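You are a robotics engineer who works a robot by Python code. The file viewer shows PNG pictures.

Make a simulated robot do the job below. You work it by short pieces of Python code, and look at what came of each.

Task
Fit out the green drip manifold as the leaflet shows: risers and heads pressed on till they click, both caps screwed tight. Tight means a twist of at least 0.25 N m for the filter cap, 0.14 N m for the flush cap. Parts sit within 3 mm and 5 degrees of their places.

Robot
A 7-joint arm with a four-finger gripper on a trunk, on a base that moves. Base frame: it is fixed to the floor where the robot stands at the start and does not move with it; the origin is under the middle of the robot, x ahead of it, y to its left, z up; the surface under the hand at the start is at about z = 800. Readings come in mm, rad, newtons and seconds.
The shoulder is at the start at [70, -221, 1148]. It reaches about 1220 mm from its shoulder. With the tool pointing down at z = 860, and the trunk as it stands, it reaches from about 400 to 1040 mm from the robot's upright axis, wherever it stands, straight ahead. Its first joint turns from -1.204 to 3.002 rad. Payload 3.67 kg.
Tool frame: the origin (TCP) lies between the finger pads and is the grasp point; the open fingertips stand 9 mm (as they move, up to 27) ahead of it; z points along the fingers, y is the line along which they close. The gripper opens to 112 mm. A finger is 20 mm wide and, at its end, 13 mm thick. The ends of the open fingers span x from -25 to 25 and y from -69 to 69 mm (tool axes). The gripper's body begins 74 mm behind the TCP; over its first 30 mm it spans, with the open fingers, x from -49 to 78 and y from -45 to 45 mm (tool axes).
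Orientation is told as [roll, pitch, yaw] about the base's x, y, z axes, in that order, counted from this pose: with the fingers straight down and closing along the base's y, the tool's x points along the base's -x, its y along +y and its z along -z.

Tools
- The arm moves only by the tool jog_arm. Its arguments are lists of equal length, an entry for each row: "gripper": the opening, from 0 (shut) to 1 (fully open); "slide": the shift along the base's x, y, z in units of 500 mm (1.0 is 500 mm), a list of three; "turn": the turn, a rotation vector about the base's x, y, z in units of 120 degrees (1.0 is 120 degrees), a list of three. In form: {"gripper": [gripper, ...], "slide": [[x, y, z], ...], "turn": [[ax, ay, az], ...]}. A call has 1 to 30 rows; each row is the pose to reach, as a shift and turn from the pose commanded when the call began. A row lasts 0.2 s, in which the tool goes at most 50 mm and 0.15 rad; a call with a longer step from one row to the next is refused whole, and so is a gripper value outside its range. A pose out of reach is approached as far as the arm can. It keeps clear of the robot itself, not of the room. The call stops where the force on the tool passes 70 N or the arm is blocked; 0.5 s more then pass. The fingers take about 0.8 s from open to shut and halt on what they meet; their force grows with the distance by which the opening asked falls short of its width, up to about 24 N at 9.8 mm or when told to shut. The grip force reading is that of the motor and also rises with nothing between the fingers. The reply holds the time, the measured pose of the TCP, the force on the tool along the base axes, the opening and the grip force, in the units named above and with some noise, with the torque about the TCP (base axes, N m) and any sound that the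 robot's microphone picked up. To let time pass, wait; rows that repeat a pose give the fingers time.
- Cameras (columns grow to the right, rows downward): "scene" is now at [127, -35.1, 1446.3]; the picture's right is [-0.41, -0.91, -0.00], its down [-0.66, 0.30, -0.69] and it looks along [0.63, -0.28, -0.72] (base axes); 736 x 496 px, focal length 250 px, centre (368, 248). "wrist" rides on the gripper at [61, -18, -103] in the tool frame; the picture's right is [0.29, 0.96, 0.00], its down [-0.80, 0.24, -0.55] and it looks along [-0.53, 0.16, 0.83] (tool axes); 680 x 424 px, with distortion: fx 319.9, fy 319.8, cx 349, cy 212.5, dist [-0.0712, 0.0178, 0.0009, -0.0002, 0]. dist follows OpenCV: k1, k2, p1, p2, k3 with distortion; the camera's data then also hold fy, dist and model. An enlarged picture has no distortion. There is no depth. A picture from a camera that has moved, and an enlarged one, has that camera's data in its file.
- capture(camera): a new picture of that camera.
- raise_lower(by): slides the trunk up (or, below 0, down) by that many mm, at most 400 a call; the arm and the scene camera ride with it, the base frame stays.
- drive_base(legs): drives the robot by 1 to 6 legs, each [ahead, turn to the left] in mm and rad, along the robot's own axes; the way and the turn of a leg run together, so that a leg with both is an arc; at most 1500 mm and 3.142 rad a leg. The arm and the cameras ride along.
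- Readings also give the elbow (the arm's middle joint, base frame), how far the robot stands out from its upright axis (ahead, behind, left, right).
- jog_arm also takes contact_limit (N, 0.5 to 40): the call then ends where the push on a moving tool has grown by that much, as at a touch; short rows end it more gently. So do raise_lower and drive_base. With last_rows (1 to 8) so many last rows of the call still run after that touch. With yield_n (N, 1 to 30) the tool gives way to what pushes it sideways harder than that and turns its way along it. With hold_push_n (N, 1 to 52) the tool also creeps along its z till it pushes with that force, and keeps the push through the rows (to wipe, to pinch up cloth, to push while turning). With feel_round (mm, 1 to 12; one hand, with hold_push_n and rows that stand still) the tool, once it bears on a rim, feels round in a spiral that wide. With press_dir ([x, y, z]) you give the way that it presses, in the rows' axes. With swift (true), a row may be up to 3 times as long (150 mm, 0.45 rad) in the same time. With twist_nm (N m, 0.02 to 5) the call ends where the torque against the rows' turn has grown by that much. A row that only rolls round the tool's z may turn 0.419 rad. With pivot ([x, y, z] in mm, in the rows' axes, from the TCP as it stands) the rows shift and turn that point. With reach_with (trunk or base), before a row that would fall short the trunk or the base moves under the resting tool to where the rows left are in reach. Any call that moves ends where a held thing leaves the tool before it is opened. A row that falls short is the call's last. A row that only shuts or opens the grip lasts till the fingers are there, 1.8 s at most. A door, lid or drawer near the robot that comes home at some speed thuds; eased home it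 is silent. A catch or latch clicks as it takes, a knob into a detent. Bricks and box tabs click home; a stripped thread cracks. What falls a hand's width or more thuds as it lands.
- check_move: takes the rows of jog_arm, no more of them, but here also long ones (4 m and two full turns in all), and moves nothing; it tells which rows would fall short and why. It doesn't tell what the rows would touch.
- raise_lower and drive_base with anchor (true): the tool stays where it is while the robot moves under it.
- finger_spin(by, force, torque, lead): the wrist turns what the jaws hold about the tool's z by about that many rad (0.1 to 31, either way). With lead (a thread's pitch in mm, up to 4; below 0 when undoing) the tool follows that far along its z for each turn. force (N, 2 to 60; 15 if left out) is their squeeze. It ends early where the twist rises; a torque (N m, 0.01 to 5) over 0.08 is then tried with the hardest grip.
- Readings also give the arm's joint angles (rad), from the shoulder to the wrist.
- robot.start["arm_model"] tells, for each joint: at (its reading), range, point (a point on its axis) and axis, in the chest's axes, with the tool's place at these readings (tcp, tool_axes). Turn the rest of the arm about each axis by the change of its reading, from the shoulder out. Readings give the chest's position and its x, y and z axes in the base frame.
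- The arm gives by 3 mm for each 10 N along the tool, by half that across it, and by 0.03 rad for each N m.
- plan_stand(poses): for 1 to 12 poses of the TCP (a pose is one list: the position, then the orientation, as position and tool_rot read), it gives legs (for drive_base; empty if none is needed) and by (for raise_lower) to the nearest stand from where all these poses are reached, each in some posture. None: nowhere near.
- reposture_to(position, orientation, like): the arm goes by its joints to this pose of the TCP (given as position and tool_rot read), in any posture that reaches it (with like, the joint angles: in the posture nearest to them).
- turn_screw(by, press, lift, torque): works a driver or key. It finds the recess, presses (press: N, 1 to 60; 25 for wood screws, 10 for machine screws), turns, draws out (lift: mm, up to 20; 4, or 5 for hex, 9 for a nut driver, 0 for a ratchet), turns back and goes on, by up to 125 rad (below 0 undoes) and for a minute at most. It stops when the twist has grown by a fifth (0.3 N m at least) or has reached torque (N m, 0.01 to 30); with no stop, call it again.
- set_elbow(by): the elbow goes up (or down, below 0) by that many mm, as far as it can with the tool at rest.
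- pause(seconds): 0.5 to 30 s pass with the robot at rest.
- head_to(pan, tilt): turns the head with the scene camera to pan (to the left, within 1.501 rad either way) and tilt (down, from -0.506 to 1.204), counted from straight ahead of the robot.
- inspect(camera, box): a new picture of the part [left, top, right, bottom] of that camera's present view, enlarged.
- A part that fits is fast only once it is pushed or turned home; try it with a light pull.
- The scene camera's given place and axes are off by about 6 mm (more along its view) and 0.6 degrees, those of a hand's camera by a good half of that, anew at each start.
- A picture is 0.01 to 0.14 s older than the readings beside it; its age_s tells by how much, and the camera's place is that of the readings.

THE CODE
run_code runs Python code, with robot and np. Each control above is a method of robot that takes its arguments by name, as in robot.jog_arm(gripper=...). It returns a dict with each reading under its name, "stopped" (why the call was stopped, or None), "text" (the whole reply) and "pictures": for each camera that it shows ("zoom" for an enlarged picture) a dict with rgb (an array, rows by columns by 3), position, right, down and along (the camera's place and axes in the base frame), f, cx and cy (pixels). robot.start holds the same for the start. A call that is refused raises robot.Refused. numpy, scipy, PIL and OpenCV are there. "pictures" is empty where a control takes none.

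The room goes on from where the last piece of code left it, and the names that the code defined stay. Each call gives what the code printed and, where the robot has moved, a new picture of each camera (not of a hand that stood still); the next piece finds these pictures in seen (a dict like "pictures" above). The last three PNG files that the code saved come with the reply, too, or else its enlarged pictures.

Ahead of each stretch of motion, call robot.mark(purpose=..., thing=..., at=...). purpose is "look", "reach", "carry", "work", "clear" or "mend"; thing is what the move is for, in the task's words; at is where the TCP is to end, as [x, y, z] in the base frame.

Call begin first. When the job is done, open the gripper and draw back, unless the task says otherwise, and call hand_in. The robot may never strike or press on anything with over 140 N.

Request:
begin()

```text
The code runs in /workdir/runs/start0.
t: 0.0
position: [563.5, -294.7, 1130.1]
tool_rot: [0.001, -0.001, 0.002]
wrist_force: [-0.4, 0.6, 0.1]
wrist_torque: [0.02, 0.01, 0.01]
grip_width: 112.1
gripper_force: 0.1
joint angles: [2.955, -0.079, -0.209, 2.155, 0.155, -0.822, -0.3]
elbow: [201.7, -186.9, 1650.0]
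trunk travel left (down, up): [-596.0, 244.0]
robot x, y, heading: [-1.7, -0.9, 0.003]
stands out: [629.0, 280.0, 300.0, 373.0]
chest position: [-0.2, 0.3, 1148.9]
chest axes: [[1.0, 0.0, -0.0001], [0.0, 1.0, 0.0003], [0.0001, -0.0003, 1.0]]
head pan, tilt: [-0.424, 0.808]
at 0 s; pictures: scene, wrist
```

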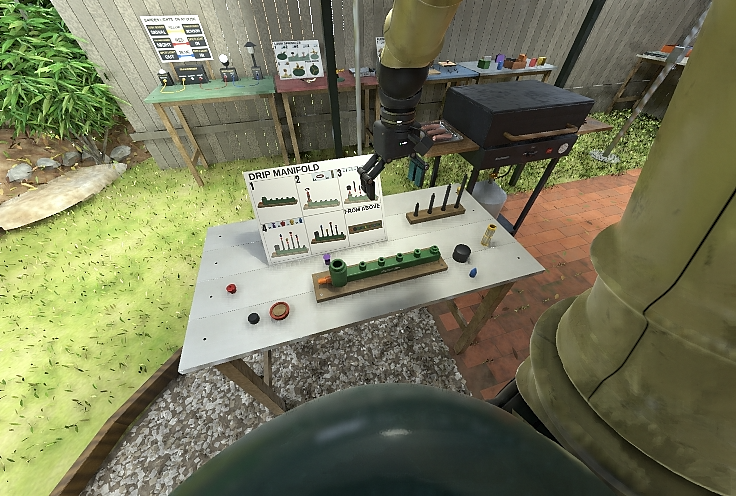

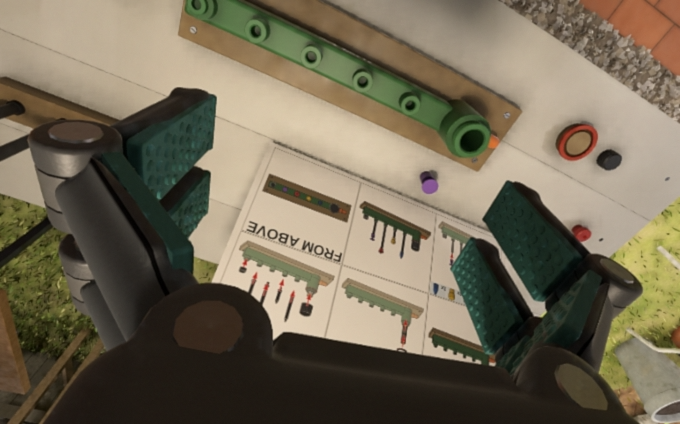

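```python
from PIL import Image
print(robot.start.keys())
print(robot.start['arm_model'])
for k,v in robot.start['pictures'].items():
    print(k,{a:b for a,b in v.items() if a!='rgb'})
r=robot.inspect(camera='scene',box=[235,145,395,275])
print(r['text'])
print({a:b for a,b in r['pictures']['zoom'].items() if a!='rgb'}, r['pictures']['zoom']['rgb'].shape)
r=robot.inspect(camera='scene',box=[300,220,460,320])
r=robot.inspect(camera='scene',box=[395,170,525,290])
```

```text
dict_keys(['stopped', 'text', 't', 'position', 'tool_rot', 'wrist_force', 'wrist_torque', 'grip_width', 'gripper_force', 'joint angles', 'elbow', 'trunk travel left (down, up)', 'robot x, y, heading', 'stands out', 'chest position', 'chest axes', 'head pan, tilt', 'pictures', 'arm_model'])
{'at': [2.95414, -0.07854, -0.20926, 2.15513, 0.15603, -0.82292, -0.30055], 'range': [[-1.15192, 2.96706], [-0.40143, 2.56563], [-2.56563, 2.56563], [0.03491, 2.51327], [-2.86234, 2.86234], [-2.00713, 2.00713], [-3.00197, 3.00197]], 'point': [[69.9, -135.8, 0.1], [69.9, -221.2, 0.2], [98.8, -208.9, 152.9], [201.7, -187.8, 503.4], [334.6, -222.8, 425.6], [563.6, -293.4, 204.1], [563.7, -293.4, 149.1]], 'axis': [[0.0, -1.0, 0.0003], [0.9825, -0.0001, -0.1863], [0.1857, 0.0787, 0.9794], [0.1899, 0.9751, -0.1143], [0.7017, -0.2162, -0.6789], [-0.2943, -0.9557, 0.0002], [0.0015, -0.0007, -1.0]], 'slides': [False, False, False, False, False, False, False], 'tcp': [564.0, -293.6, -17.4], 'tool_axes': [[-1.0, -0.0018, -0.0015], [-0.0018, 1.0, -0.0007], [0.0015, -0.0007, -1.0]]}
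scene {'position': array([ 127. ,  -35.1, 1446.3]), 'right': array([-4.118e-01, -9.113e-01, -2.000e-04]), 'down': array([-0.6591,  0.298 , -0.6905]), 'along': array([ 0.6293, -0.2842, -0.7234]), 'f': 250.5, 'cx': 368.0, 'cy': 248.0, 'age_s': 0.024}
wrist {'position': array([ 501.9, -312.7, 1232.9]), 'right': array([-2.890e-01,  9.574e-01, -5.000e-04]), 'down': array([0.7965, 0.2407, 0.5546]), 'along': array([ 0.5311,  0.1598, -0.832 ]), 'f': 319.9, 'cx': 349.0, 'cy': 212.5, 'fy': 319.8, 'dist': array([-0.0712,  0.0178,  0.0009, -0.0002,  0.    ]), 'model': 'radial', 'age_s': 0.043}
3.82 times; it has an f, cx and cy of its own
{'position': array([ 127. ,  -35.1, 1446.3]), 'right': array([-4.118e-01, -9.113e-01, -2.000e-04]), 'down': array([-0.6591,  0.298 , -0.6905]), 'along': array([ 0.6293, -0.2842, -0.7234]), 'f': 955.7, 'cx': 570.2, 'cy': 393.0, 'age_s': 0.024} (496, 736, 3)
at 0 s; pictures: 002_zoom.png, 003_zoom.png, 004_zoom.png
```

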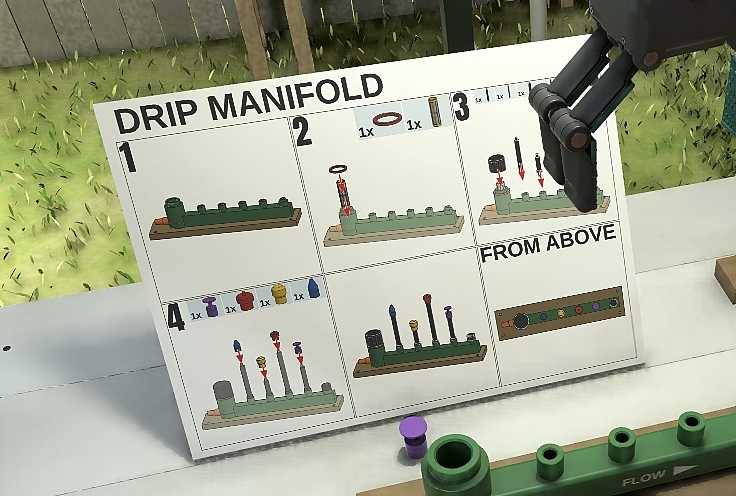

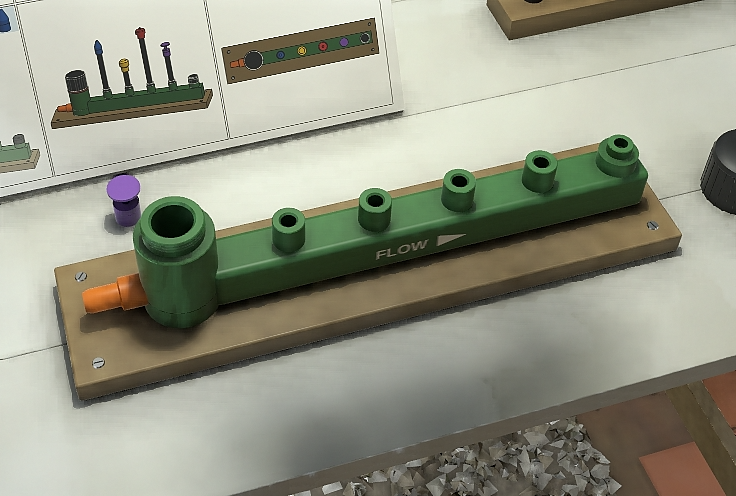

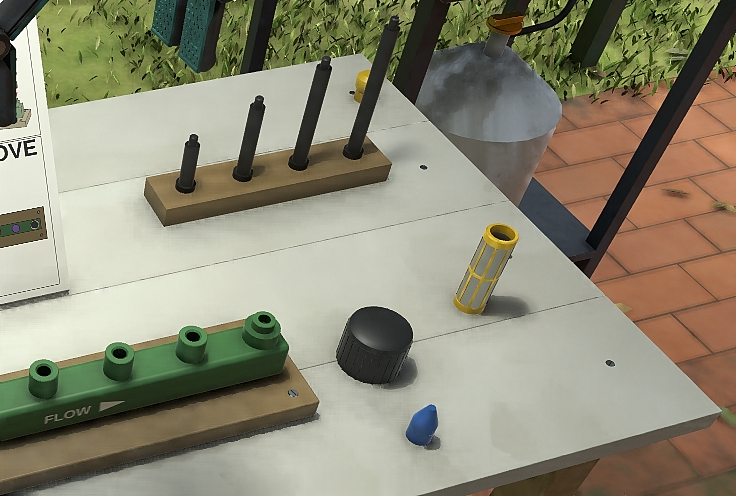

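```python
r=robot.inspect(camera='scene',box=[215,270,305,335])
r=robot.inspect(camera='scene',box=[290,160,370,215])
r=robot.inspect(camera='scene',box=[262,205,352,265])
```

```text
at 0 s; pictures: 005_zoom.png, 006_zoom.png, 007_zoom.png
```

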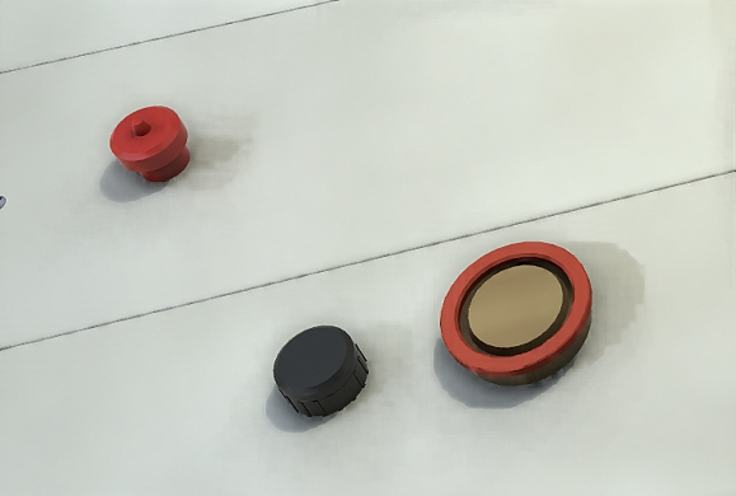

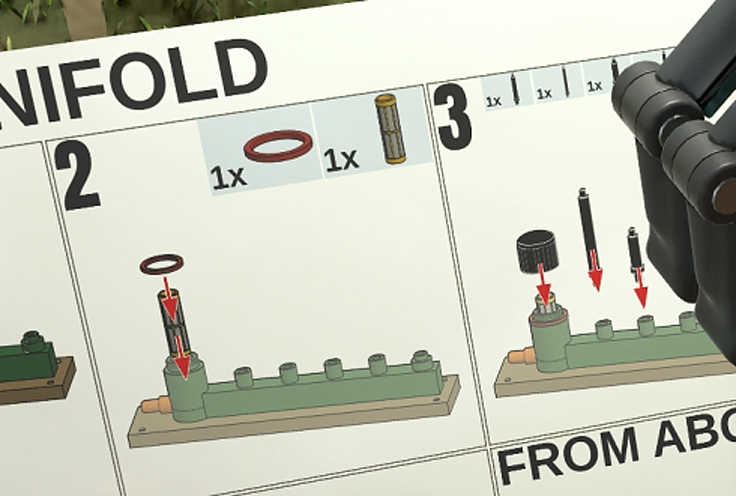

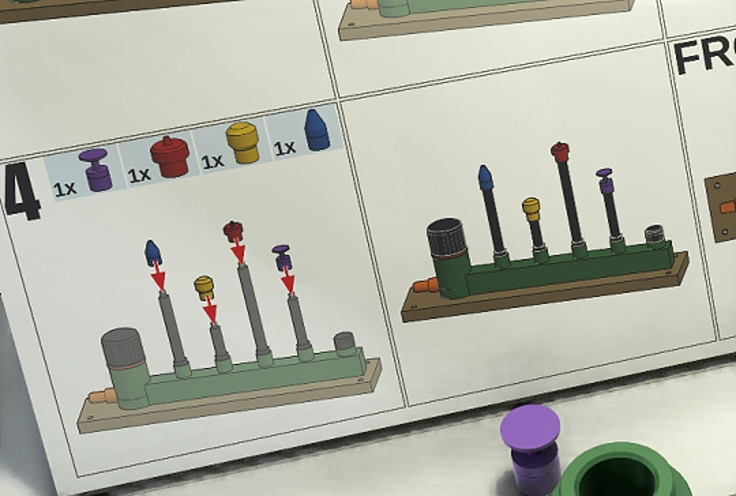

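```python
r=robot.inspect(camera='wrist',box=[220,160,460,360])
Image.fromarray(r['pictures']['zoom']['rgb'][::-1,::-1]).save('a.png')
r=robot.inspect(camera='wrist',box=[530,100,650,190])
Image.fromarray(r['pictures']['zoom']['rgb']).save('b.png')
r=robot.inspect(camera='wrist',box=[400,80,540,200])
Image.fromarray(r['pictures']['zoom']['rgb']).save('c.png')
```

```text
at 0 s; pictures: a.png, b.png, c.png
```

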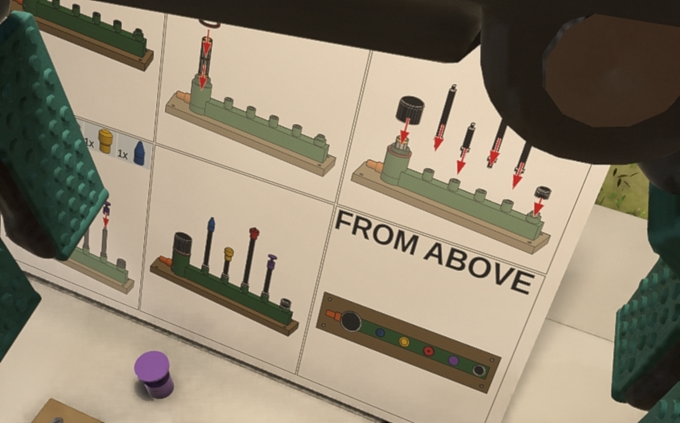

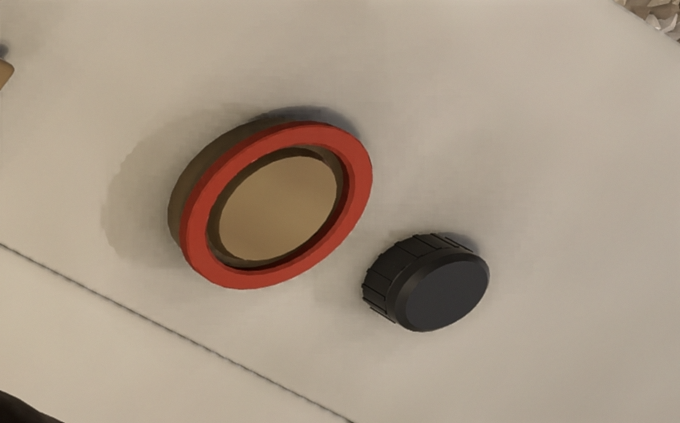

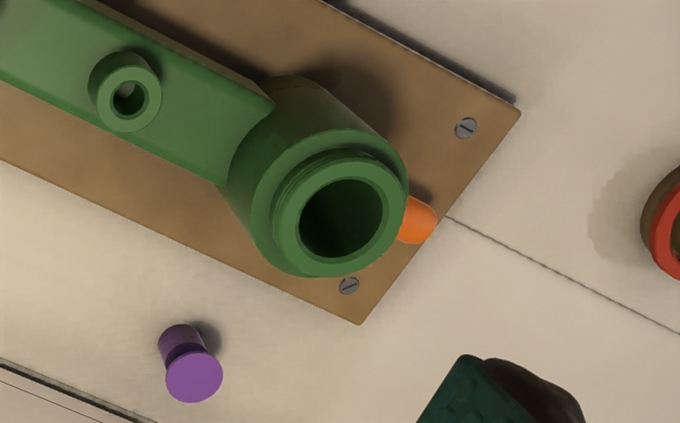

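```python
import cv2
from scipy.spatial.transform import Rotation as Rot
def ray(p,u,v):
    x=(u-p['cx'])/p['f']; y=(v-p['cy'])/p.get('fy',p['f'])
    if 'dist' in p and p['dist'] is not None:
        K=np.array([[p['f'],0,p['cx']],[0,p.get('fy',p['f']),p['cy']],[0,0,1]])
        x,y=cv2.undistortPoints(np.array([[[u,v]]],float),K,np.array(p['dist'],float))[0,0]
    d=np.array(p['right'])*x+np.array(p['down'])*y+np.array(p['along'])
    return np.array(p['position'],float),d/np.linalg.norm(d)
def onz(p,u,v,z):
    o,d=ray(p,u,v); return o+d*(z-o[2])/d[2]
def tri(rays):
    A=np.zeros((3,3));b=np.zeros(3)
    for o,d in rays:
        M=np.eye(3)-np.outer(d,d);A+=M;b+=M@o
    X=np.linalg.solve(A,b)
    return X,[float(np.linalg.norm(np.cross(X-o,d))) for o,d in rays]
def proj(p,X):
    X=np.atleast_2d(X)-np.array(p['position'])
    z=X@np.array(p['along']);x=X@np.array(p['right'])/z;y=X@np.array(p['down'])/z
    if 'dist' in p and p['dist'] is not None:
        k1,k2,p1,p2,k3=p['dist'];r2=x*x+y*y;s=1+k1*r2+k2*r2**2+k3*r2**3
        x,y=x*s+2*p1*x*y+p2*(r2+2*x*x),y*s+p1*(r2+2*y*y)+2*p2*x*y
    return np.c_[x*p['f']+p['cx'],y*p.get('fy',p['f'])+p['cy']]
Z={}
def zoom(cam,u,v,name=None,k=6):
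    W,H=(736,496) if cam=='scene' else (680,424)
    w,h=W/k,H/k
    l=int(round(min(max(u-w/2,0),W-w)));t=int(round(min(max(v-h/2,0),H-h)))
    r=robot.inspect(camera=cam,box=[l,t,min(W,int(l+w)),min(H,int(t+h))])
    p=r['pictures']['zoom']
    if name:
        Z[name]=p; Image.fromarray(p['rgb']).save(name+'.png')
    return p
np.set_printoptions(precision=2,suppress=True,linewidth=160)
zoom('scene',395,165,'s_grip')
zoom('scene',437,203,'s_rack',8)
zoom('wrist',150,190,'w_fingL',2)
```

```text
at 0 s; pictures: s_grip.png, s_rack.png, w_fingL.png
```

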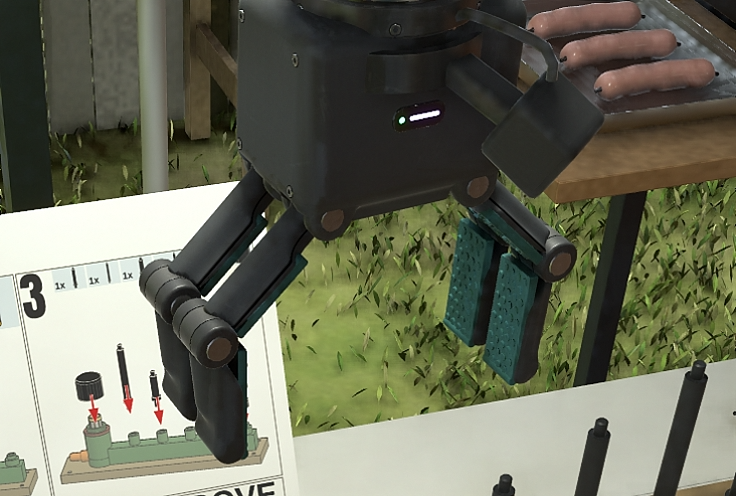

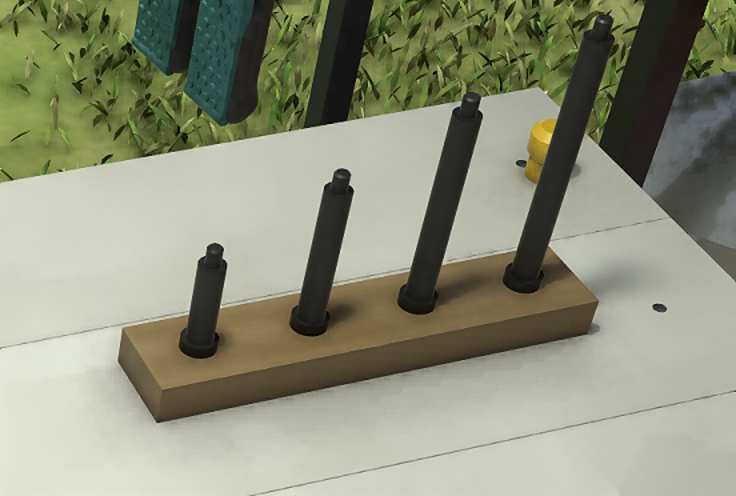

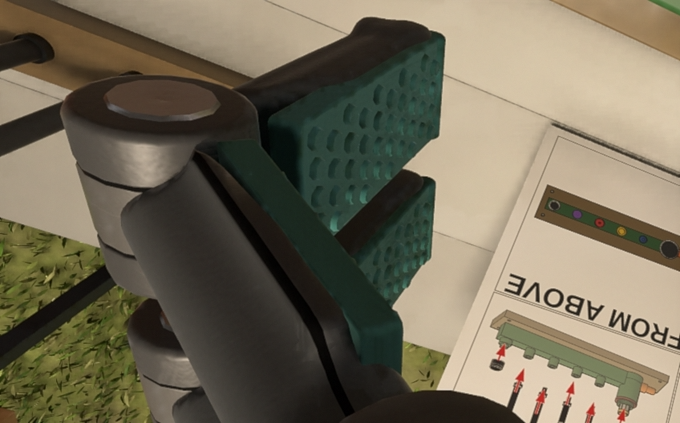

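```python
zoom('scene',345,275,'s_m1',8)
zoom('scene',415,262,'s_m2',8)
zoom('scene',475,250,'s_p',8)
```

```text
at 0 s; pictures: s_m1.png, s_m2.png, s_p.png
```

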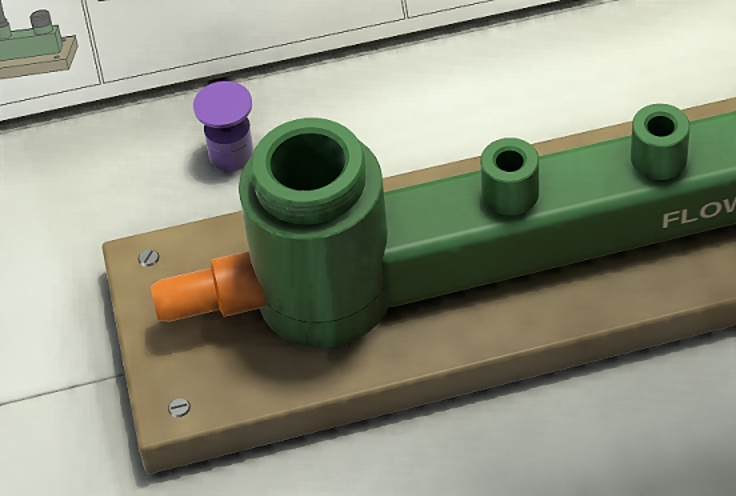

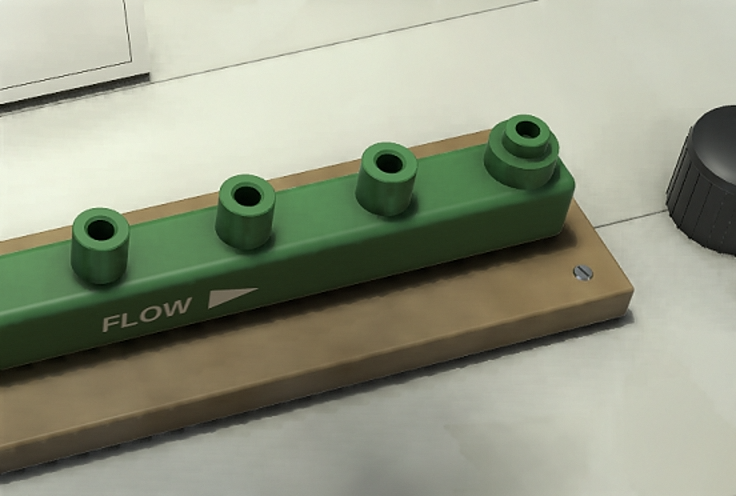

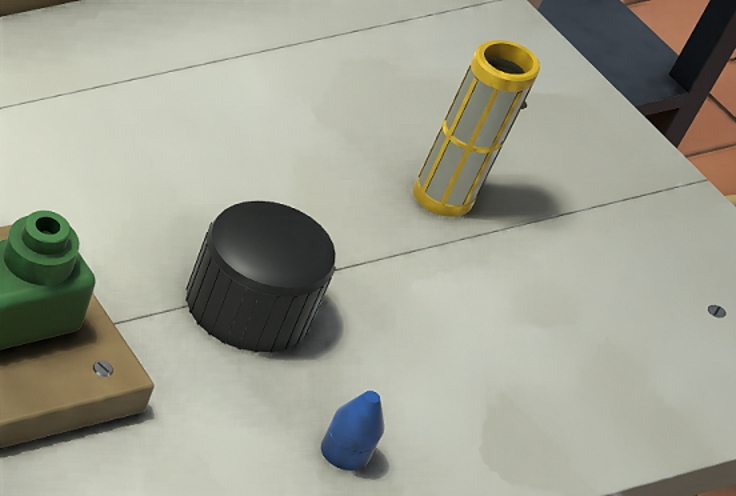

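```python
zoom('wrist',230,35,'w_m3',5)
zoom('wrist',360,80,'w_m2',5)
zoom('wrist',470,140,'w_m1',5)
```

```text
at 0 s; pictures: w_m3.png, w_m2.png, w_m1.png
```

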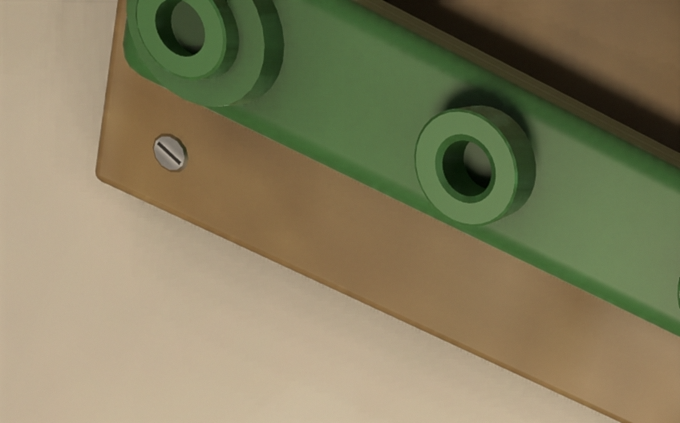

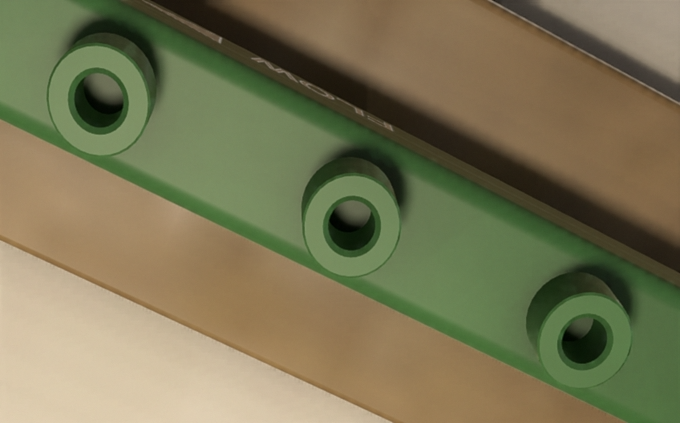

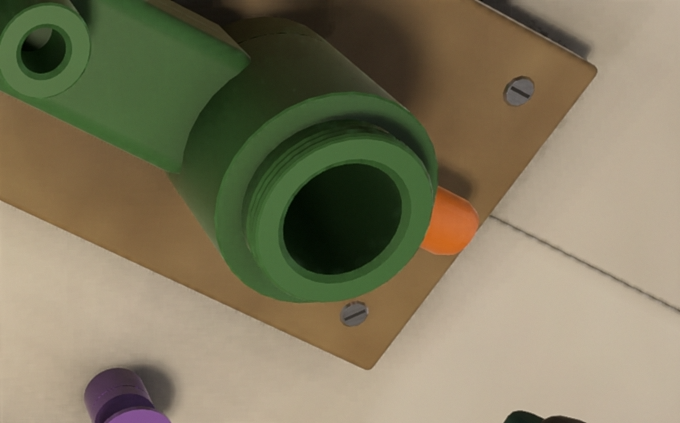

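```python
pairs={'hous':(('s_m1',309,158),('w_m1',341,213)),
'p1':(('s_m1',510,159),('w_m2',585,340)),
'p2':(('s_m1',660,124.5),('w_m2',351,225)),
'p3':(('s_m2',247,195),('w_m2',98,100)),
'p4':(('s_m2',389,162),('w_m3',465,168)),
'fl':(('s_m2',528,130),('w_m3',180,27)),
'scrA':(('s_m1',149,258),('w_m1',355,314)),
'scrB':(('s_m1',179,408),('w_m1',519,91)),
'corA':(('s_m1',104,243),('w_m1',370,370)),
'corB':(('s_m1',142,446),('w_m1',597,69))}
T0={}
for k,v in pairs.items():
    X,e=tri([ray(Z[n],u,w) for n,u,w in v]);T0[k]=X;print(k,X,e)
for z in (800,):
  for n,pp,u,v in [('screen_bot','s_p',444,192),('cap_bot','s_p',249,305),('blue','s_p',347,448),('r1','s_rack',199,346),('r4','s_rack',523,281),('yellow','s_rack',540,172),('purple','s_m1',229,154),('rackcorner','s_rack',158,422),('rackcorner2','s_rack',589,333)]:
    print(n,onz(Z[pp],u,v,z))
S=robot.start['pictures']['scene']
for n,u,v in [('tbl',180,372),('tbl',546,268),('tbl',462,183),('tbl',208,228),('leafL',268,265),('leafR',387,240),('red',232,290),('flush',254,319),('ring',280,312)]:
    print(n,onz(S,u,v,800))
```

```text
hous [ 583.61 -146.12  897.19] [0.11241112686618512, 0.11241112686627798]
p1 [ 574.07 -219.27  871.58] [0.49468727846876154, 0.49468727846872157]
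p2 [ 566.27 -278.35  871.14] [0.15019094656820425, 0.15019094656817258]
p3 [ 558.05 -337.6   871.32] [0.09363010321071001, 0.09363010321072282]
p4 [ 549.91 -396.85  871.7 ] [0.1905847340208038, 0.19058473402076592]
fl [ 541.51 -456.02  872.43] [0.2034926141634664, 0.20349261416337766]
scrA [628.96 -87.63 816.72] [0.7596414933446203, 0.7596414933445665]
scrB [557.73 -77.9  816.64] [0.8928917359564598, 0.892891735956557]
corA [644.27 -73.62 815.74] [0.7655202539496979, 0.7655202539496968]
corB [546.8  -61.13 817.28] [0.43263685277542824, 0.4326368527753487]
screen_bot [ 537.64 -685.3   800.  ]
cap_bot [ 518.8  -560.43  800.  ]
blue [ 440.19 -546.86  800.  ]
r1 [ 776.98 -542.76  800.  ]
r4 [ 752.95 -727.48  800.  ]
yellow [ 830.45 -799.84  800.  ]
purple [ 680.54 -135.72  800.  ]
rackcorner [ 734.93 -493.24  800.  ]
rackcorner2 [ 703.58 -730.65  800.  ]
tbl [498.43 296.98 800.  ]
tbl [ 362.77 -788.71  800.  ]
tbl [ 893.81 -870.42  800.  ]
tbl [1041.06  230.02  800.  ]
leafL [755.49  48.66 800.  ]
leafR [ 697.51 -369.45  800.  ]
red [698.82 165.57 800.  ]
flush [569.97 116.09 800.  ]
ring [561.99  45.4  800.  ]
at 0 s; pictures: none, as the robot has not moved
```

```python
def topview(p,c,z,half=40,s=8,grid=5):
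    n=int(2*half*s)
    jj,ii=np.meshgrid(np.arange(n),np.arange(n))
    X=np.c_[(c[0]+half-ii/s).ravel(),(c[1]+half-jj/s).ravel(),np.full(n*n,z)]
    uv=proj(p,X).astype(np.float32)
    im=cv2.remap(np.ascontiguousarray(p['rgb']),uv[:,0].reshape(n,n),uv[:,1].reshape(n,n),cv2.INTER_CUBIC)
    return im
def circ(c,r,z,n=90):
    a=np.linspace(0,2*np.pi,n,endpoint=False)
    return np.c_[c[0]+r*np.cos(a),c[1]+r*np.sin(a),np.full(n,z)]
def overlay(p,curves,name,k=2,gam=1.0,crop=None):
    im=(255*(p['rgb']/255.)**gam).astype(np.uint8)
    im=cv2.resize(im,None,fx=k,fy=k,interpolation=cv2.INTER_CUBIC)
    for C in curves:
        for u,v in proj(p,C):
            cv2.circle(im,(int(round((u+.5)*k-.5)),int(round((v+.5)*k-.5))),1,(255,0,255),-1)
    if crop is not None: im=im[crop[1]*k:crop[3]*k,crop[0]*k:crop[2]*k]
    Image.fromarray(im).save(name+'.png')
def fitc(P):
    P=np.array(P)[:,:2];A=np.c_[2*P,np.ones(len(P))];s=np.linalg.lstsq(A,(P**2).sum(1),rcond=None)[0]
    return s[:2],np.sqrt(s[2]+s[:2]@s[:2])
def cpts(n,pts,z):
    c,r=fitc([onz(Z[n],u,v,z) for u,v in pts]);return c,2*r
print('neck outer',cpts('s_m1',[(253,162),(364,155),(311,118),(305,199)],897))
print('bore',cpts('s_m1',[(271,162),(346,157),(310,132),(306,188)],896))
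print('port outer',cpts('w_m2',[(302,226),(400,224),(352,172),(350,277)],871.3))
print('port chamfer',cpts('w_m2',[(322,226),(381,224),(352,194),(350,257)],871.3))
print('port bore',cpts('w_m2',[(328,226),(375,224),(352,200),(350,250)],870))
# heights by vertical line
def vert(n,bot,top,z=800):
    B=onz(Z[n],*bot,z);o,d=ray(Z[n],*top)
    X,e=tri([(B,np.array([0,0,1.])),(o,d)]);return B,X,e[0]
def wid(n,a,b,X):
    o,d1=ray(Z[n],*a);o,d2=ray(Z[n],*b)
    az=lambda d:np.arctan2(d[1],d[0])
    return abs(az(d1)-az(d2))*np.linalg.norm((X-o)[:2])
print('screen',vert('s_p',(445,193),(508,60)), cpts('s_p',[(476,56),(540,66),(502,41),(513,81)],880))
print('cap',vert('s_p',(249,305),(272,244)), cpts('s_p',[(209,238),(335,255),(265,201),(280,289)],838),cpts('s_p',[(186,297),(215,338),(265,351),(303,334)],800))
print('blue',vert('s_p',(346,449),(372,397)),cpts('s_p',[(321,447),(330,464),(350,470),(369,460)],800))
print('purple',vert('s_m1',(230,154),(223,103)),cpts('s_m1',[(194,105),(252,101),(224,82),(222,124)],832))
print('rack top',vert('s_rack',(158,422),(162,390)),vert('s_rack',(589,333),(598,300)))
for b,t,wa,wb in [((199,347),(215,249),(196,280),(223,286)),((309,325),(343,174),(322,203),(350,208)),((417,303),(471,97),(449,127),(478,132)),((523,282),(605,18),(581,45),(609,50))]:
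    B,X,e=vert('s_rack',b,t,820);print(B,X,e,wid('s_rack',wa,wb,B))
# finger linkage
Rt=lambda rpy: Rot.from_euler('xyz',rpy).as_matrix()@np.diag([-1,1,-1.])
R0=Rt(robot.start['tool_rot']);P0=np.array(robot.start['position'])
for u,v in [(332,221),(478,187),(221,349),(558,263)]:
    o,d=ray(Z['s_grip'],u,v);o=R0.T@(o-P0);d=R0.T@d
    print(o+d*(27-o[0])/d[0])
zoom('scene',350,192,'l3',16)
zoom('scene',268,313,'s_ring',10)
zoom('wrist',588,148,'w_ring',6)
```

```text
neck outer (array([ 584.05, -146.01]), np.float64(38.66785591361847))
bore (array([ 584.07, -145.9 ]), np.float64(26.43998611020874))
port outer (array([ 566.44, -278.23]), np.float64(21.810253918439894))
port chamfer (array([ 566.48, -278.09]), np.float64(13.114892594344632))
port bore (array([ 566.59, -278.01]), np.float64(10.463365708807032))
screen (array([ 536.96, -685.26,  800.  ]), array([ 537.04, -685.21,  880.18]), 0.09440021850163531) (array([ 536.85, -684.94]), np.float64(25.876977207334733))
cap (array([ 518.8 , -560.43,  800.  ]), array([ 519.01, -560.28,  838.04]), 0.25812249730718423) (array([ 519.32, -559.97]), np.float64(50.94794936418695)) (array([ 518.75, -559.12]), np.float64(50.92494888686857))
blue (array([ 439.96, -546.15,  800.  ]), array([ 439.9 , -546.18,  833.4 ]), 0.07235553043133702) (array([ 438.96, -544.64]), np.float64(18.735731280982293))
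purple (array([ 680.36, -136.11,  800.  ]), array([ 680.29, -136.54,  832.09]), 0.43484160947281486) (array([ 680.39, -137.03]), np.float64(23.36420975843608))
rack top (array([ 734.93, -493.24,  800.  ]), array([ 735.1 , -493.02,  820.25]), 0.2832615171046837) (array([ 703.58, -730.65,  800.  ]), array([ 704.05, -730.26,  820.71]), 0.6021104938859619)
[ 756.2  -526.63  820.  ] [ 756.38 -526.41  878.86] 0.2841334837295094 13.065867598441377
[ 748.43 -585.91  820.  ] [ 748.41 -585.93  909.02] 0.03133967617207338 13.170454353266006
[ 740.89 -645.71  820.  ] [ 741.16 -645.44  938.84] 0.3824130347584803 13.327026421968258
[ 732.9  -705.53  820.  ] [ 733.11 -705.35  969.32] 0.27150257985154286 12.557811431442529
[ 27.    29.07 -76.84]
[ 27.   -26.69 -77.31]
[ 27.    68.88 -39.23]
[ 27.   -66.23 -40.55]
at 0 s; pictures: l3.png, s_ring.png, w_ring.png
```

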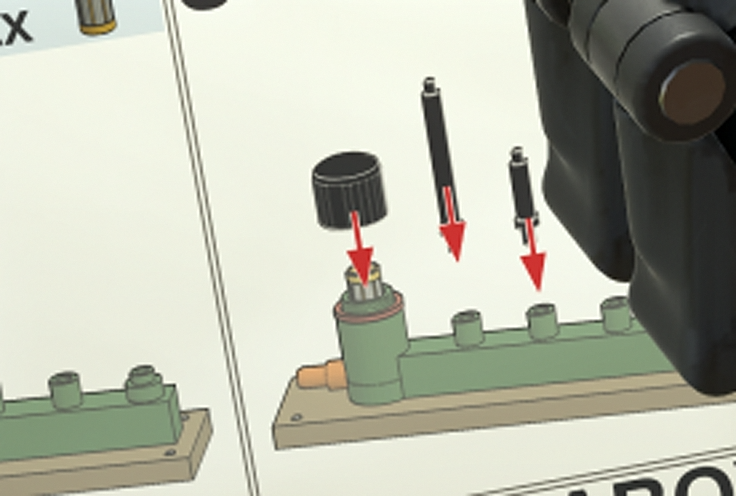

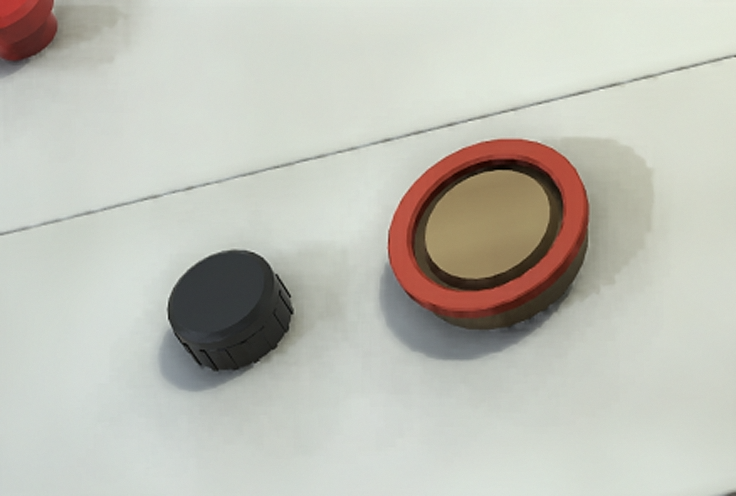

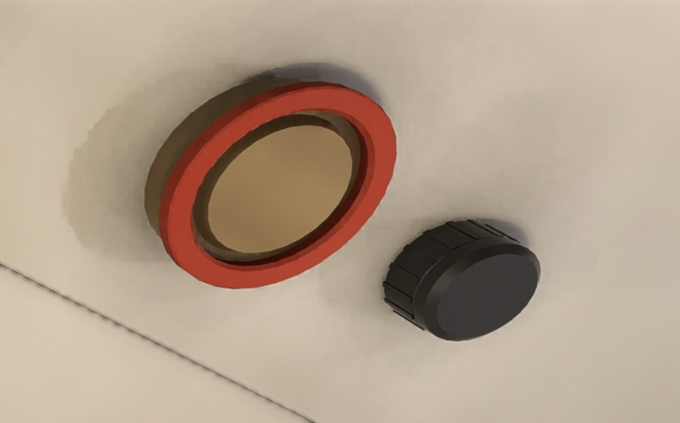

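```python
X,e=tri([ray(Z['s_ring'],487,224),ray(Z['w_ring'],280,189)]);print('ring stand top',X,e)
X2,e=tri([ray(Z['s_ring'],219,293),ray(Z['w_ring'],488,293)]);print('flush top',X2,e)
for z in (814,816,818):
    print(z,'ring out',cpts('s_ring',[(389,235),(430,168),(510,140),(585,190),(555,270),(470,308)],z),cpts('w_ring',[(167,225),(215,130),(325,85),(396,150),(345,240),(235,288)],z))
    print(z,'ring in',cpts('s_ring',[(411,232),(445,179),(505,159),(563,200),(540,258),(472,288)],z),cpts('w_ring',[(191,215),(232,143),(315,109),(369,160),(325,228),(245,263)],z))
print('flush',cpts('s_ring',[(168,310),(195,266),(240,250),(276,285),(255,327),(205,347)],X2[2]-2))
# shoulder
for z in (882,884,886,888):
    print(z,cpts('s_m1',[(240,192),(262,226),(310,238),(360,222),(383,180)],z),cpts('w_m1',[(216,220),(260,128),(345,92),(420,125),(437,180)],z))
for z in (860,862,864,866):
    print('flush sh',z,cpts('s_m2',[(489,142),(500,163),(525,170),(550,160),(559,143)],z))
print(cpts('s_m2',[(506,130),(528,114),(549,131),(528,146)],872))
zoom('scene',232,288,'s_red',10)
zoom('scene',460,190,'s_yel',12)
zoom('scene',322,258,'s_pur',10)
```

```text
ring stand top [560.62  44.94 813.58] [0.9436378696645149, 0.9436378696645484]
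flush top [568.55 115.61 814.93] [0.9225019000386006, 0.9225019000386311]
814 ring out (array([559.98,  44.  ]), np.float64(53.34569260607871)) (array([561.37,  45.26]), np.float64(53.803258377436066))
814 ring in (array([559.9 ,  44.15]), np.float64(41.0583745589194)) (array([561.03,  44.85]), np.float64(40.879641379024946))
816 ring out (array([558.61,  43.75]), np.float64(53.17695721906952)) (array([561.08,  43.55]), np.float64(53.54637960742835))
816 ring in (array([558.53,  43.9 ]), np.float64(40.928504641008146)) (array([560.74,  43.14]), np.float64(40.68446524451675))
818 ring out (array([557.24,  43.5 ]), np.float64(53.008221832065715)) (array([560.8 ,  41.85]), np.float64(53.289500837426644))
818 ring in (array([557.16,  43.64]), np.float64(40.79863472282059)) (array([560.46,  41.43]), np.float64(40.4892891099681))
flush (array([567.03, 114.88]), np.float64(28.723548765608786))
882 (array([ 585.24, -146.31]), np.float64(51.91228348185335)) (array([ 585.57, -143.7 ]), np.float64(51.356630575268554))
884 (array([ 583.61, -145.91]), np.float64(51.728295236292325)) (array([ 585.09, -144.66]), np.float64(51.063916807389006))
886 (array([ 581.99, -145.52]), np.float64(51.54430699073847)) (array([ 584.62, -145.63]), np.float64(50.77120303950842))
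888 (array([ 580.36, -145.13]), np.float64(51.360318745189595)) (array([ 584.14, -146.59]), np.float64(50.47848927159912))
flush sh 860 (array([ 544.7 , -458.23]), np.float64(28.01281211990169))
flush sh 862 (array([ 543.27, -456.78]), np.float64(27.917254173048025))
flush sh 864 (array([ 541.85, -455.34]), np.float64(27.82169622617802))
flush sh 866 (array([ 540.42, -453.9 ]), np.float64(27.72613827936288))
(array([ 542.08, -455.96]), np.float64(17.473493370113395))
at 0 s; pictures: s_red.png, s_yel.png, s_pur.png
```

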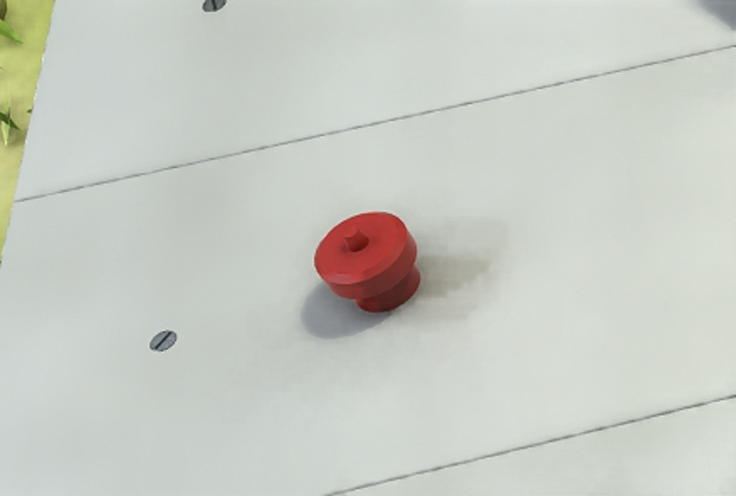

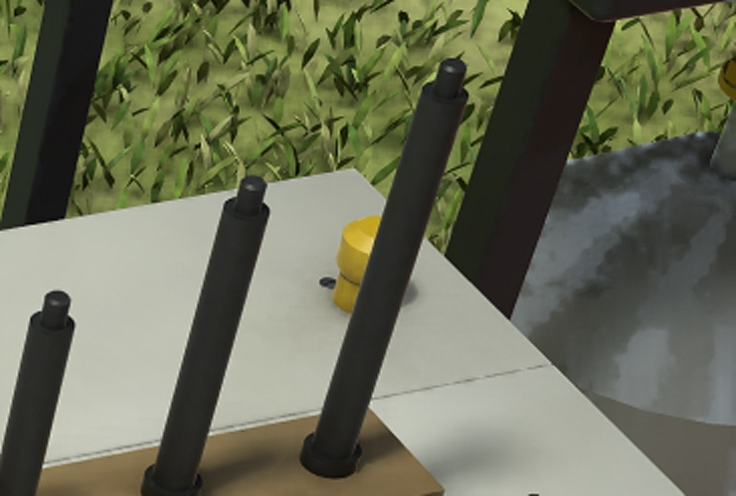

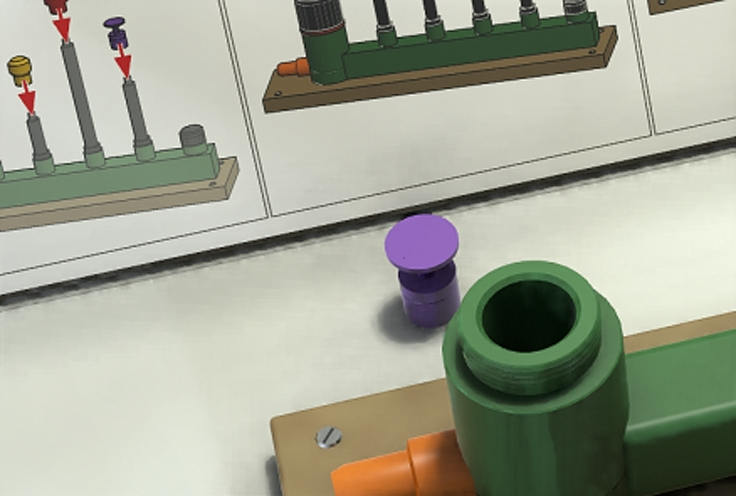

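```python
from scipy.optimize import least_squares
pz=dict(S);pz.update(f=955.7,cx=570.2,cy=393.0)
BL=onz(pz,193,461,803);BR=onz(pz,645,364,803);e=(BR-BL)/np.linalg.norm(BR-BL)
o,d=ray(pz,93,103);TL=o+d*((BL-o)@e)/(d@e);print(BL,BR,TL,TL+BR-BL)
ST={'p':np.array(robot.start['position'],float),'R':Rt([0,0,0]),'g':112.,'last':robot.start}
LOG=[]
def Ryaw(deg): return Rt([0,0,np.radians(deg)])
def rows_of(P,Rs,G):
    return dict(gripper=[float(np.clip(g/112,0,1)) for g in G],
      slide=[((np.array(p)-ST['p'])/500).tolist() for p in P],
      turn=[(Rot.from_matrix(R@ST['R'].T).as_rotvec()/np.radians(120)).tolist() for R in Rs])
def show(r):
    print({k:r.get(k) for k in ('t','stopped','position','tool_rot','wrist_force','wrist_torque','grip_width','gripper_force')})
    for l in r['text'].split('\n'):
        if not l.startswith(('t:','position','tool_rot','wrist_','grip_width','gripper_force','elbow','robot x','stands out','chest','head pan')): print('   ',l)
def run(P,Rs,G,**kw):
    r=robot.jog_arm(**rows_of(P,Rs,G),**kw);LOG.append(r);ST['last']=r
    if r['stopped'] or 'hold_push_n' in kw or 'yield_n' in kw:
        ST['p']=np.array(r['position'],float);ST['R']=Rs[-1] if 'twist_nm' not in kw and 'yield_n' not in kw else Rt(r['tool_rot'])
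    else: ST['p']=np.array(P[-1],float);ST['R']=Rs[-1]
    ST['g']=G[-1];show(r);return r
def plan(wps,R=None,g=None,vmax=46,acc=14,rad=60,rspan=(0,1),gspan=(0,1),nmin=2):
    W=[ST['p']]+[np.array(w,float) for w in wps];pts=[W[0]]
    rads=rad if isinstance(rad,(list,tuple)) else [rad]*len(W)
    for i in range(1,len(W)-1):
        a,b,c=W[i-1],W[i],W[i+1];la,lc=np.linalg.norm(a-b),np.linalg.norm(c-b)
        ra=min(rads[i-1],la*(0.5 if i>1 else .9));rc=min(rads[i-1],lc*(0.5 if i<len(W)-2 else .9))
        A=b+(a-b)*ra/la;C=b+(c-b)*rc/lc
        for t in np.linspace(0,1,20): pts.append((1-t)**2*A+2*t*(1-t)*b+t*t*C)
    pts.append(W[-1]);pts=np.array(pts);s=np.r_[0,np.cumsum(np.linalg.norm(np.diff(pts,axis=0),axis=1))];L=max(s[-1],1e-6)
    R=ST['R'] if R is None else R;g=ST['g'] if g is None else g
    rv=Rot.from_matrix(R@ST['R'].T).as_rotvec()
    for n in range(nmin,31):
        i=np.arange(n);v=np.minimum(vmax,np.minimum(acc*(i+.7),acc*(n-i-.3)))
        u=np.cumsum(v)/v.sum();fr=np.clip((u-rspan[0])/(rspan[1]-rspan[0]),0,1)
        if v.sum()>=L and np.max(np.diff(np.r_[0,fr]))*np.linalg.norm(rv)<0.145: break
    else: raise ValueError('too long')
    P=[np.array([np.interp(x*L,s,pts[:,k]) for k in range(3)]) for x in u]
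    Rs=[Rot.from_rotvec(rv*f).as_matrix()@ST['R'] for f in fr]
    G=[ST['g']+(g-ST['g'])*f for f in np.clip((u-gspan[0])/(gspan[1]-gspan[0]),0,1)]
    return P,Rs,G
def go(wps,opts={},**kw): return run(*plan(wps,**kw),**opts)
for tgt,yw in [([537,-685,892],-8),([828,-798,830],-8),([828,-798,1030],-8),([440,-545,830],-8),([699,166,830],-8),([680,-137,830],-80),([560,45,830],-8),([558,-338,1080],-8)]:
    print(tgt,robot.check_move(**rows_of([tgt],[Ryaw(yw)],[50]))['text'])
r=robot.capture(camera='wrist');print(r.keys(),r['text'],r['pictures']['wrist']['position'])
```

```text
[747.38  45.41 803.  ] [ 692.1  -368.96  803.  ] [ 900.46   24.99 1062.32] [ 845.18 -389.39 1062.32]
[537, -685, 892] every row is in reach
[828, -798, 830] every row is in reach
[828, -798, 1030] every row is in reach
[440, -545, 830] every row is in reach
[699, 166, 830] every row is in reach
[680, -137, 830] every row is in reach
[560, 45, 830] would fall short: row 1 (row 1: the arm would meet the robot's body; short by 133.0 mm and 0.052 rad; another posture of the arm reaches the last pose; with reach_with the robot looks for a place from which the rows are in reach)
[558, -338, 1080] every row is in reach
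dict_keys(['stopped', 'text', 'taken', 'pictures']) taken [ 501.9 -312.7 1232.9]
at 0 s; pictures: scene, wrist
```

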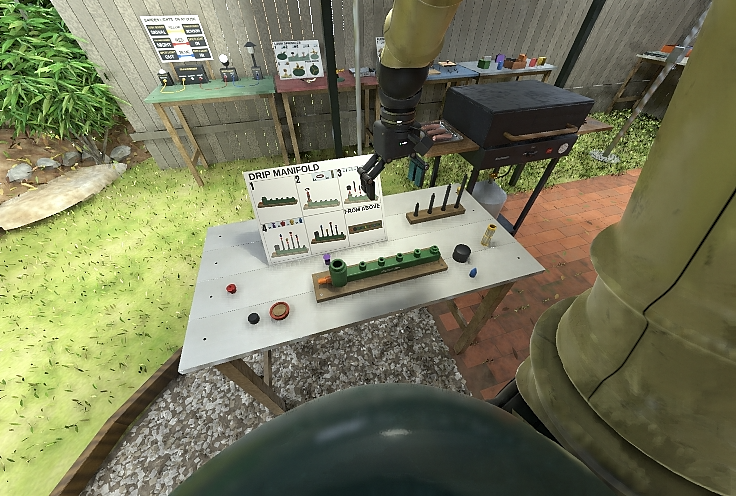

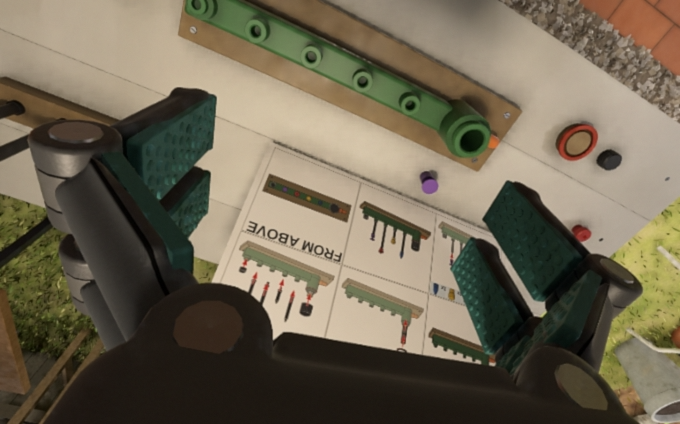

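```python
def chk(pts,yw=-8):
    yws=yw if isinstance(yw,list) else [yw]*len(pts)
    print(pts[-1],robot.check_move(**rows_of(pts,[Ryaw(y) for y in yws],[50]*len(pts)))['text'])
pre=[[537,-685,940],[537,-685,892],[537,-685,1020],[584,-146,1020],[584,-146,930],[584,-146,980]]
chk(pre)
chk(pre+[[560,45,950],[560,45,830]])
chk(pre+[[568,115,950],[568,115,828]])
chk(pre+[[568,115,950],[568,115,828]],[-8]*6+[30,30])
chk(pre+[[699,166,950],[699,166,828]])
poses=[[*p,0,0,np.radians(-8)] for p in [[537,-685,892],[828,-798,830],[440,-545,830],[699,166,830],[560,45,830],[568,115,828],[558,-338,1080],[584,-146,930]]]
print(robot.plan_stand(poses=poses))
```

```text
[584, -146, 980] every row is in reach
[560, 45, 830] would fall short: row 7 (row 7: the arm would meet the robot's body; short by 24.0 mm and 0.0 rad; another posture of the arm reaches the last pose; with reach_with the robot looks for a place from which the rows are in reach)
[568, 115, 828] every row is in reach
[568, 115, 828] every row is in reach
[699, 166, 828] every row is in reach
{'stopped': None, 'text': 'legs: [[150.0, 0.0]]\nby: -100.0', 'legs': [[150.0, 0.0]], 'by': -100.0, 'pictures': {}}
at 0 s; pictures: scene, wrist
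```

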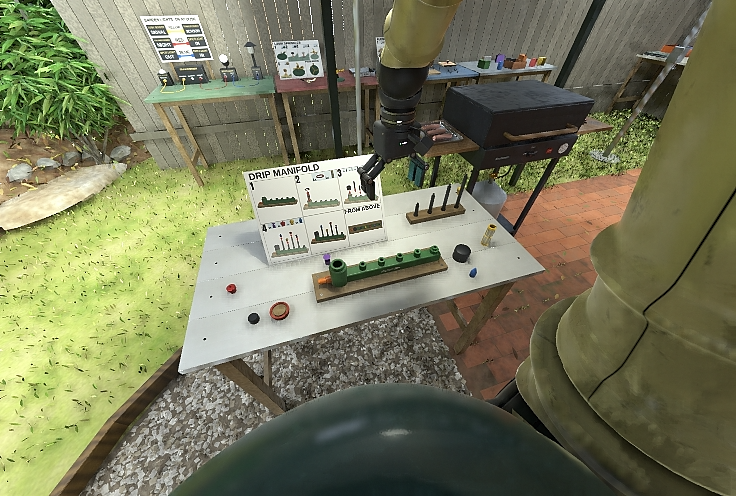

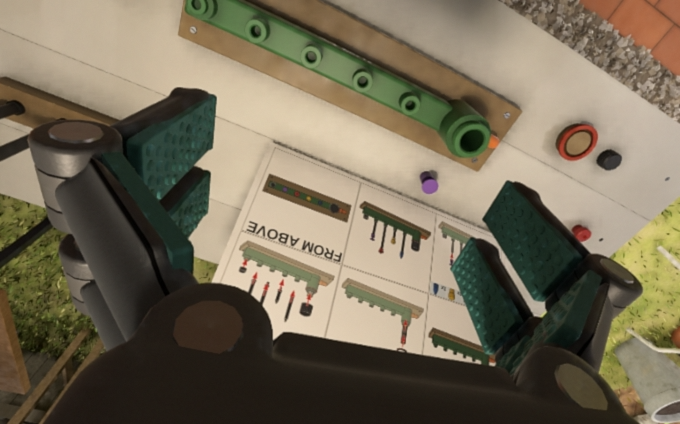

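```python
robot.mark(purpose='reach',thing='filter screen',at=[537,-685,892])
r=go([[537,-685,1010],[537,-685,932]],R=Ryaw(-8),g=50,rad=90)
def zat(cam,X,name,k=5,r=None):
    p=robot.capture(camera=cam)['pictures'][cam];u,v=proj(p,X)[0]
    q=zoom(cam,u,v,name,k);q['cam']=cam;q['tcp']=np.array(ST['last']['position']);q['rot']=np.array(ST['last']['tool_rot']);q['cmd']=(ST['p'].copy(),ST['R'].copy());return q
q=zat('wrist',[537,-685,860],'w_scr',3)
print(q['position'],r['pictures']['wrist']['position'],r['pictures']['scene']['position'],r['chest position'])
q=zat('scene',[537,-685,880],'s_scr',6)
```

```text
{'t': 3.3, 'stopped': None, 'position': [539.4, -682.1, 933.2], 'tool_rot': [0.001, 0.003, -0.137], 'wrist_force': [-0.6, -0.2, -0.6], 'wrist_torque': [-0.02, -0.04, 0.02], 'grip_width': 51.2, 'gripper_force': 0.0}
    joint angles: [2.642, 0.482, -0.637, 1.859, -0.07, -0.609, -0.583]
    joints allow a turn about the tool's z of: [4.538, -2.967]
    trunk travel left (down, up): [-596.0, 244.0]
Traceback (most recent call last):
  File "code12", line 8, in <module>
    print(q['position'],r['pictures']['wrist']['position'],r['pictures']['scene']['position'],r['chest position'])
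                        ~~~~~~~~~~~~~^^^^^^^^^
KeyError: 'wrist'
at 3 s; pictures: scene, wrist, w_scr.png
```

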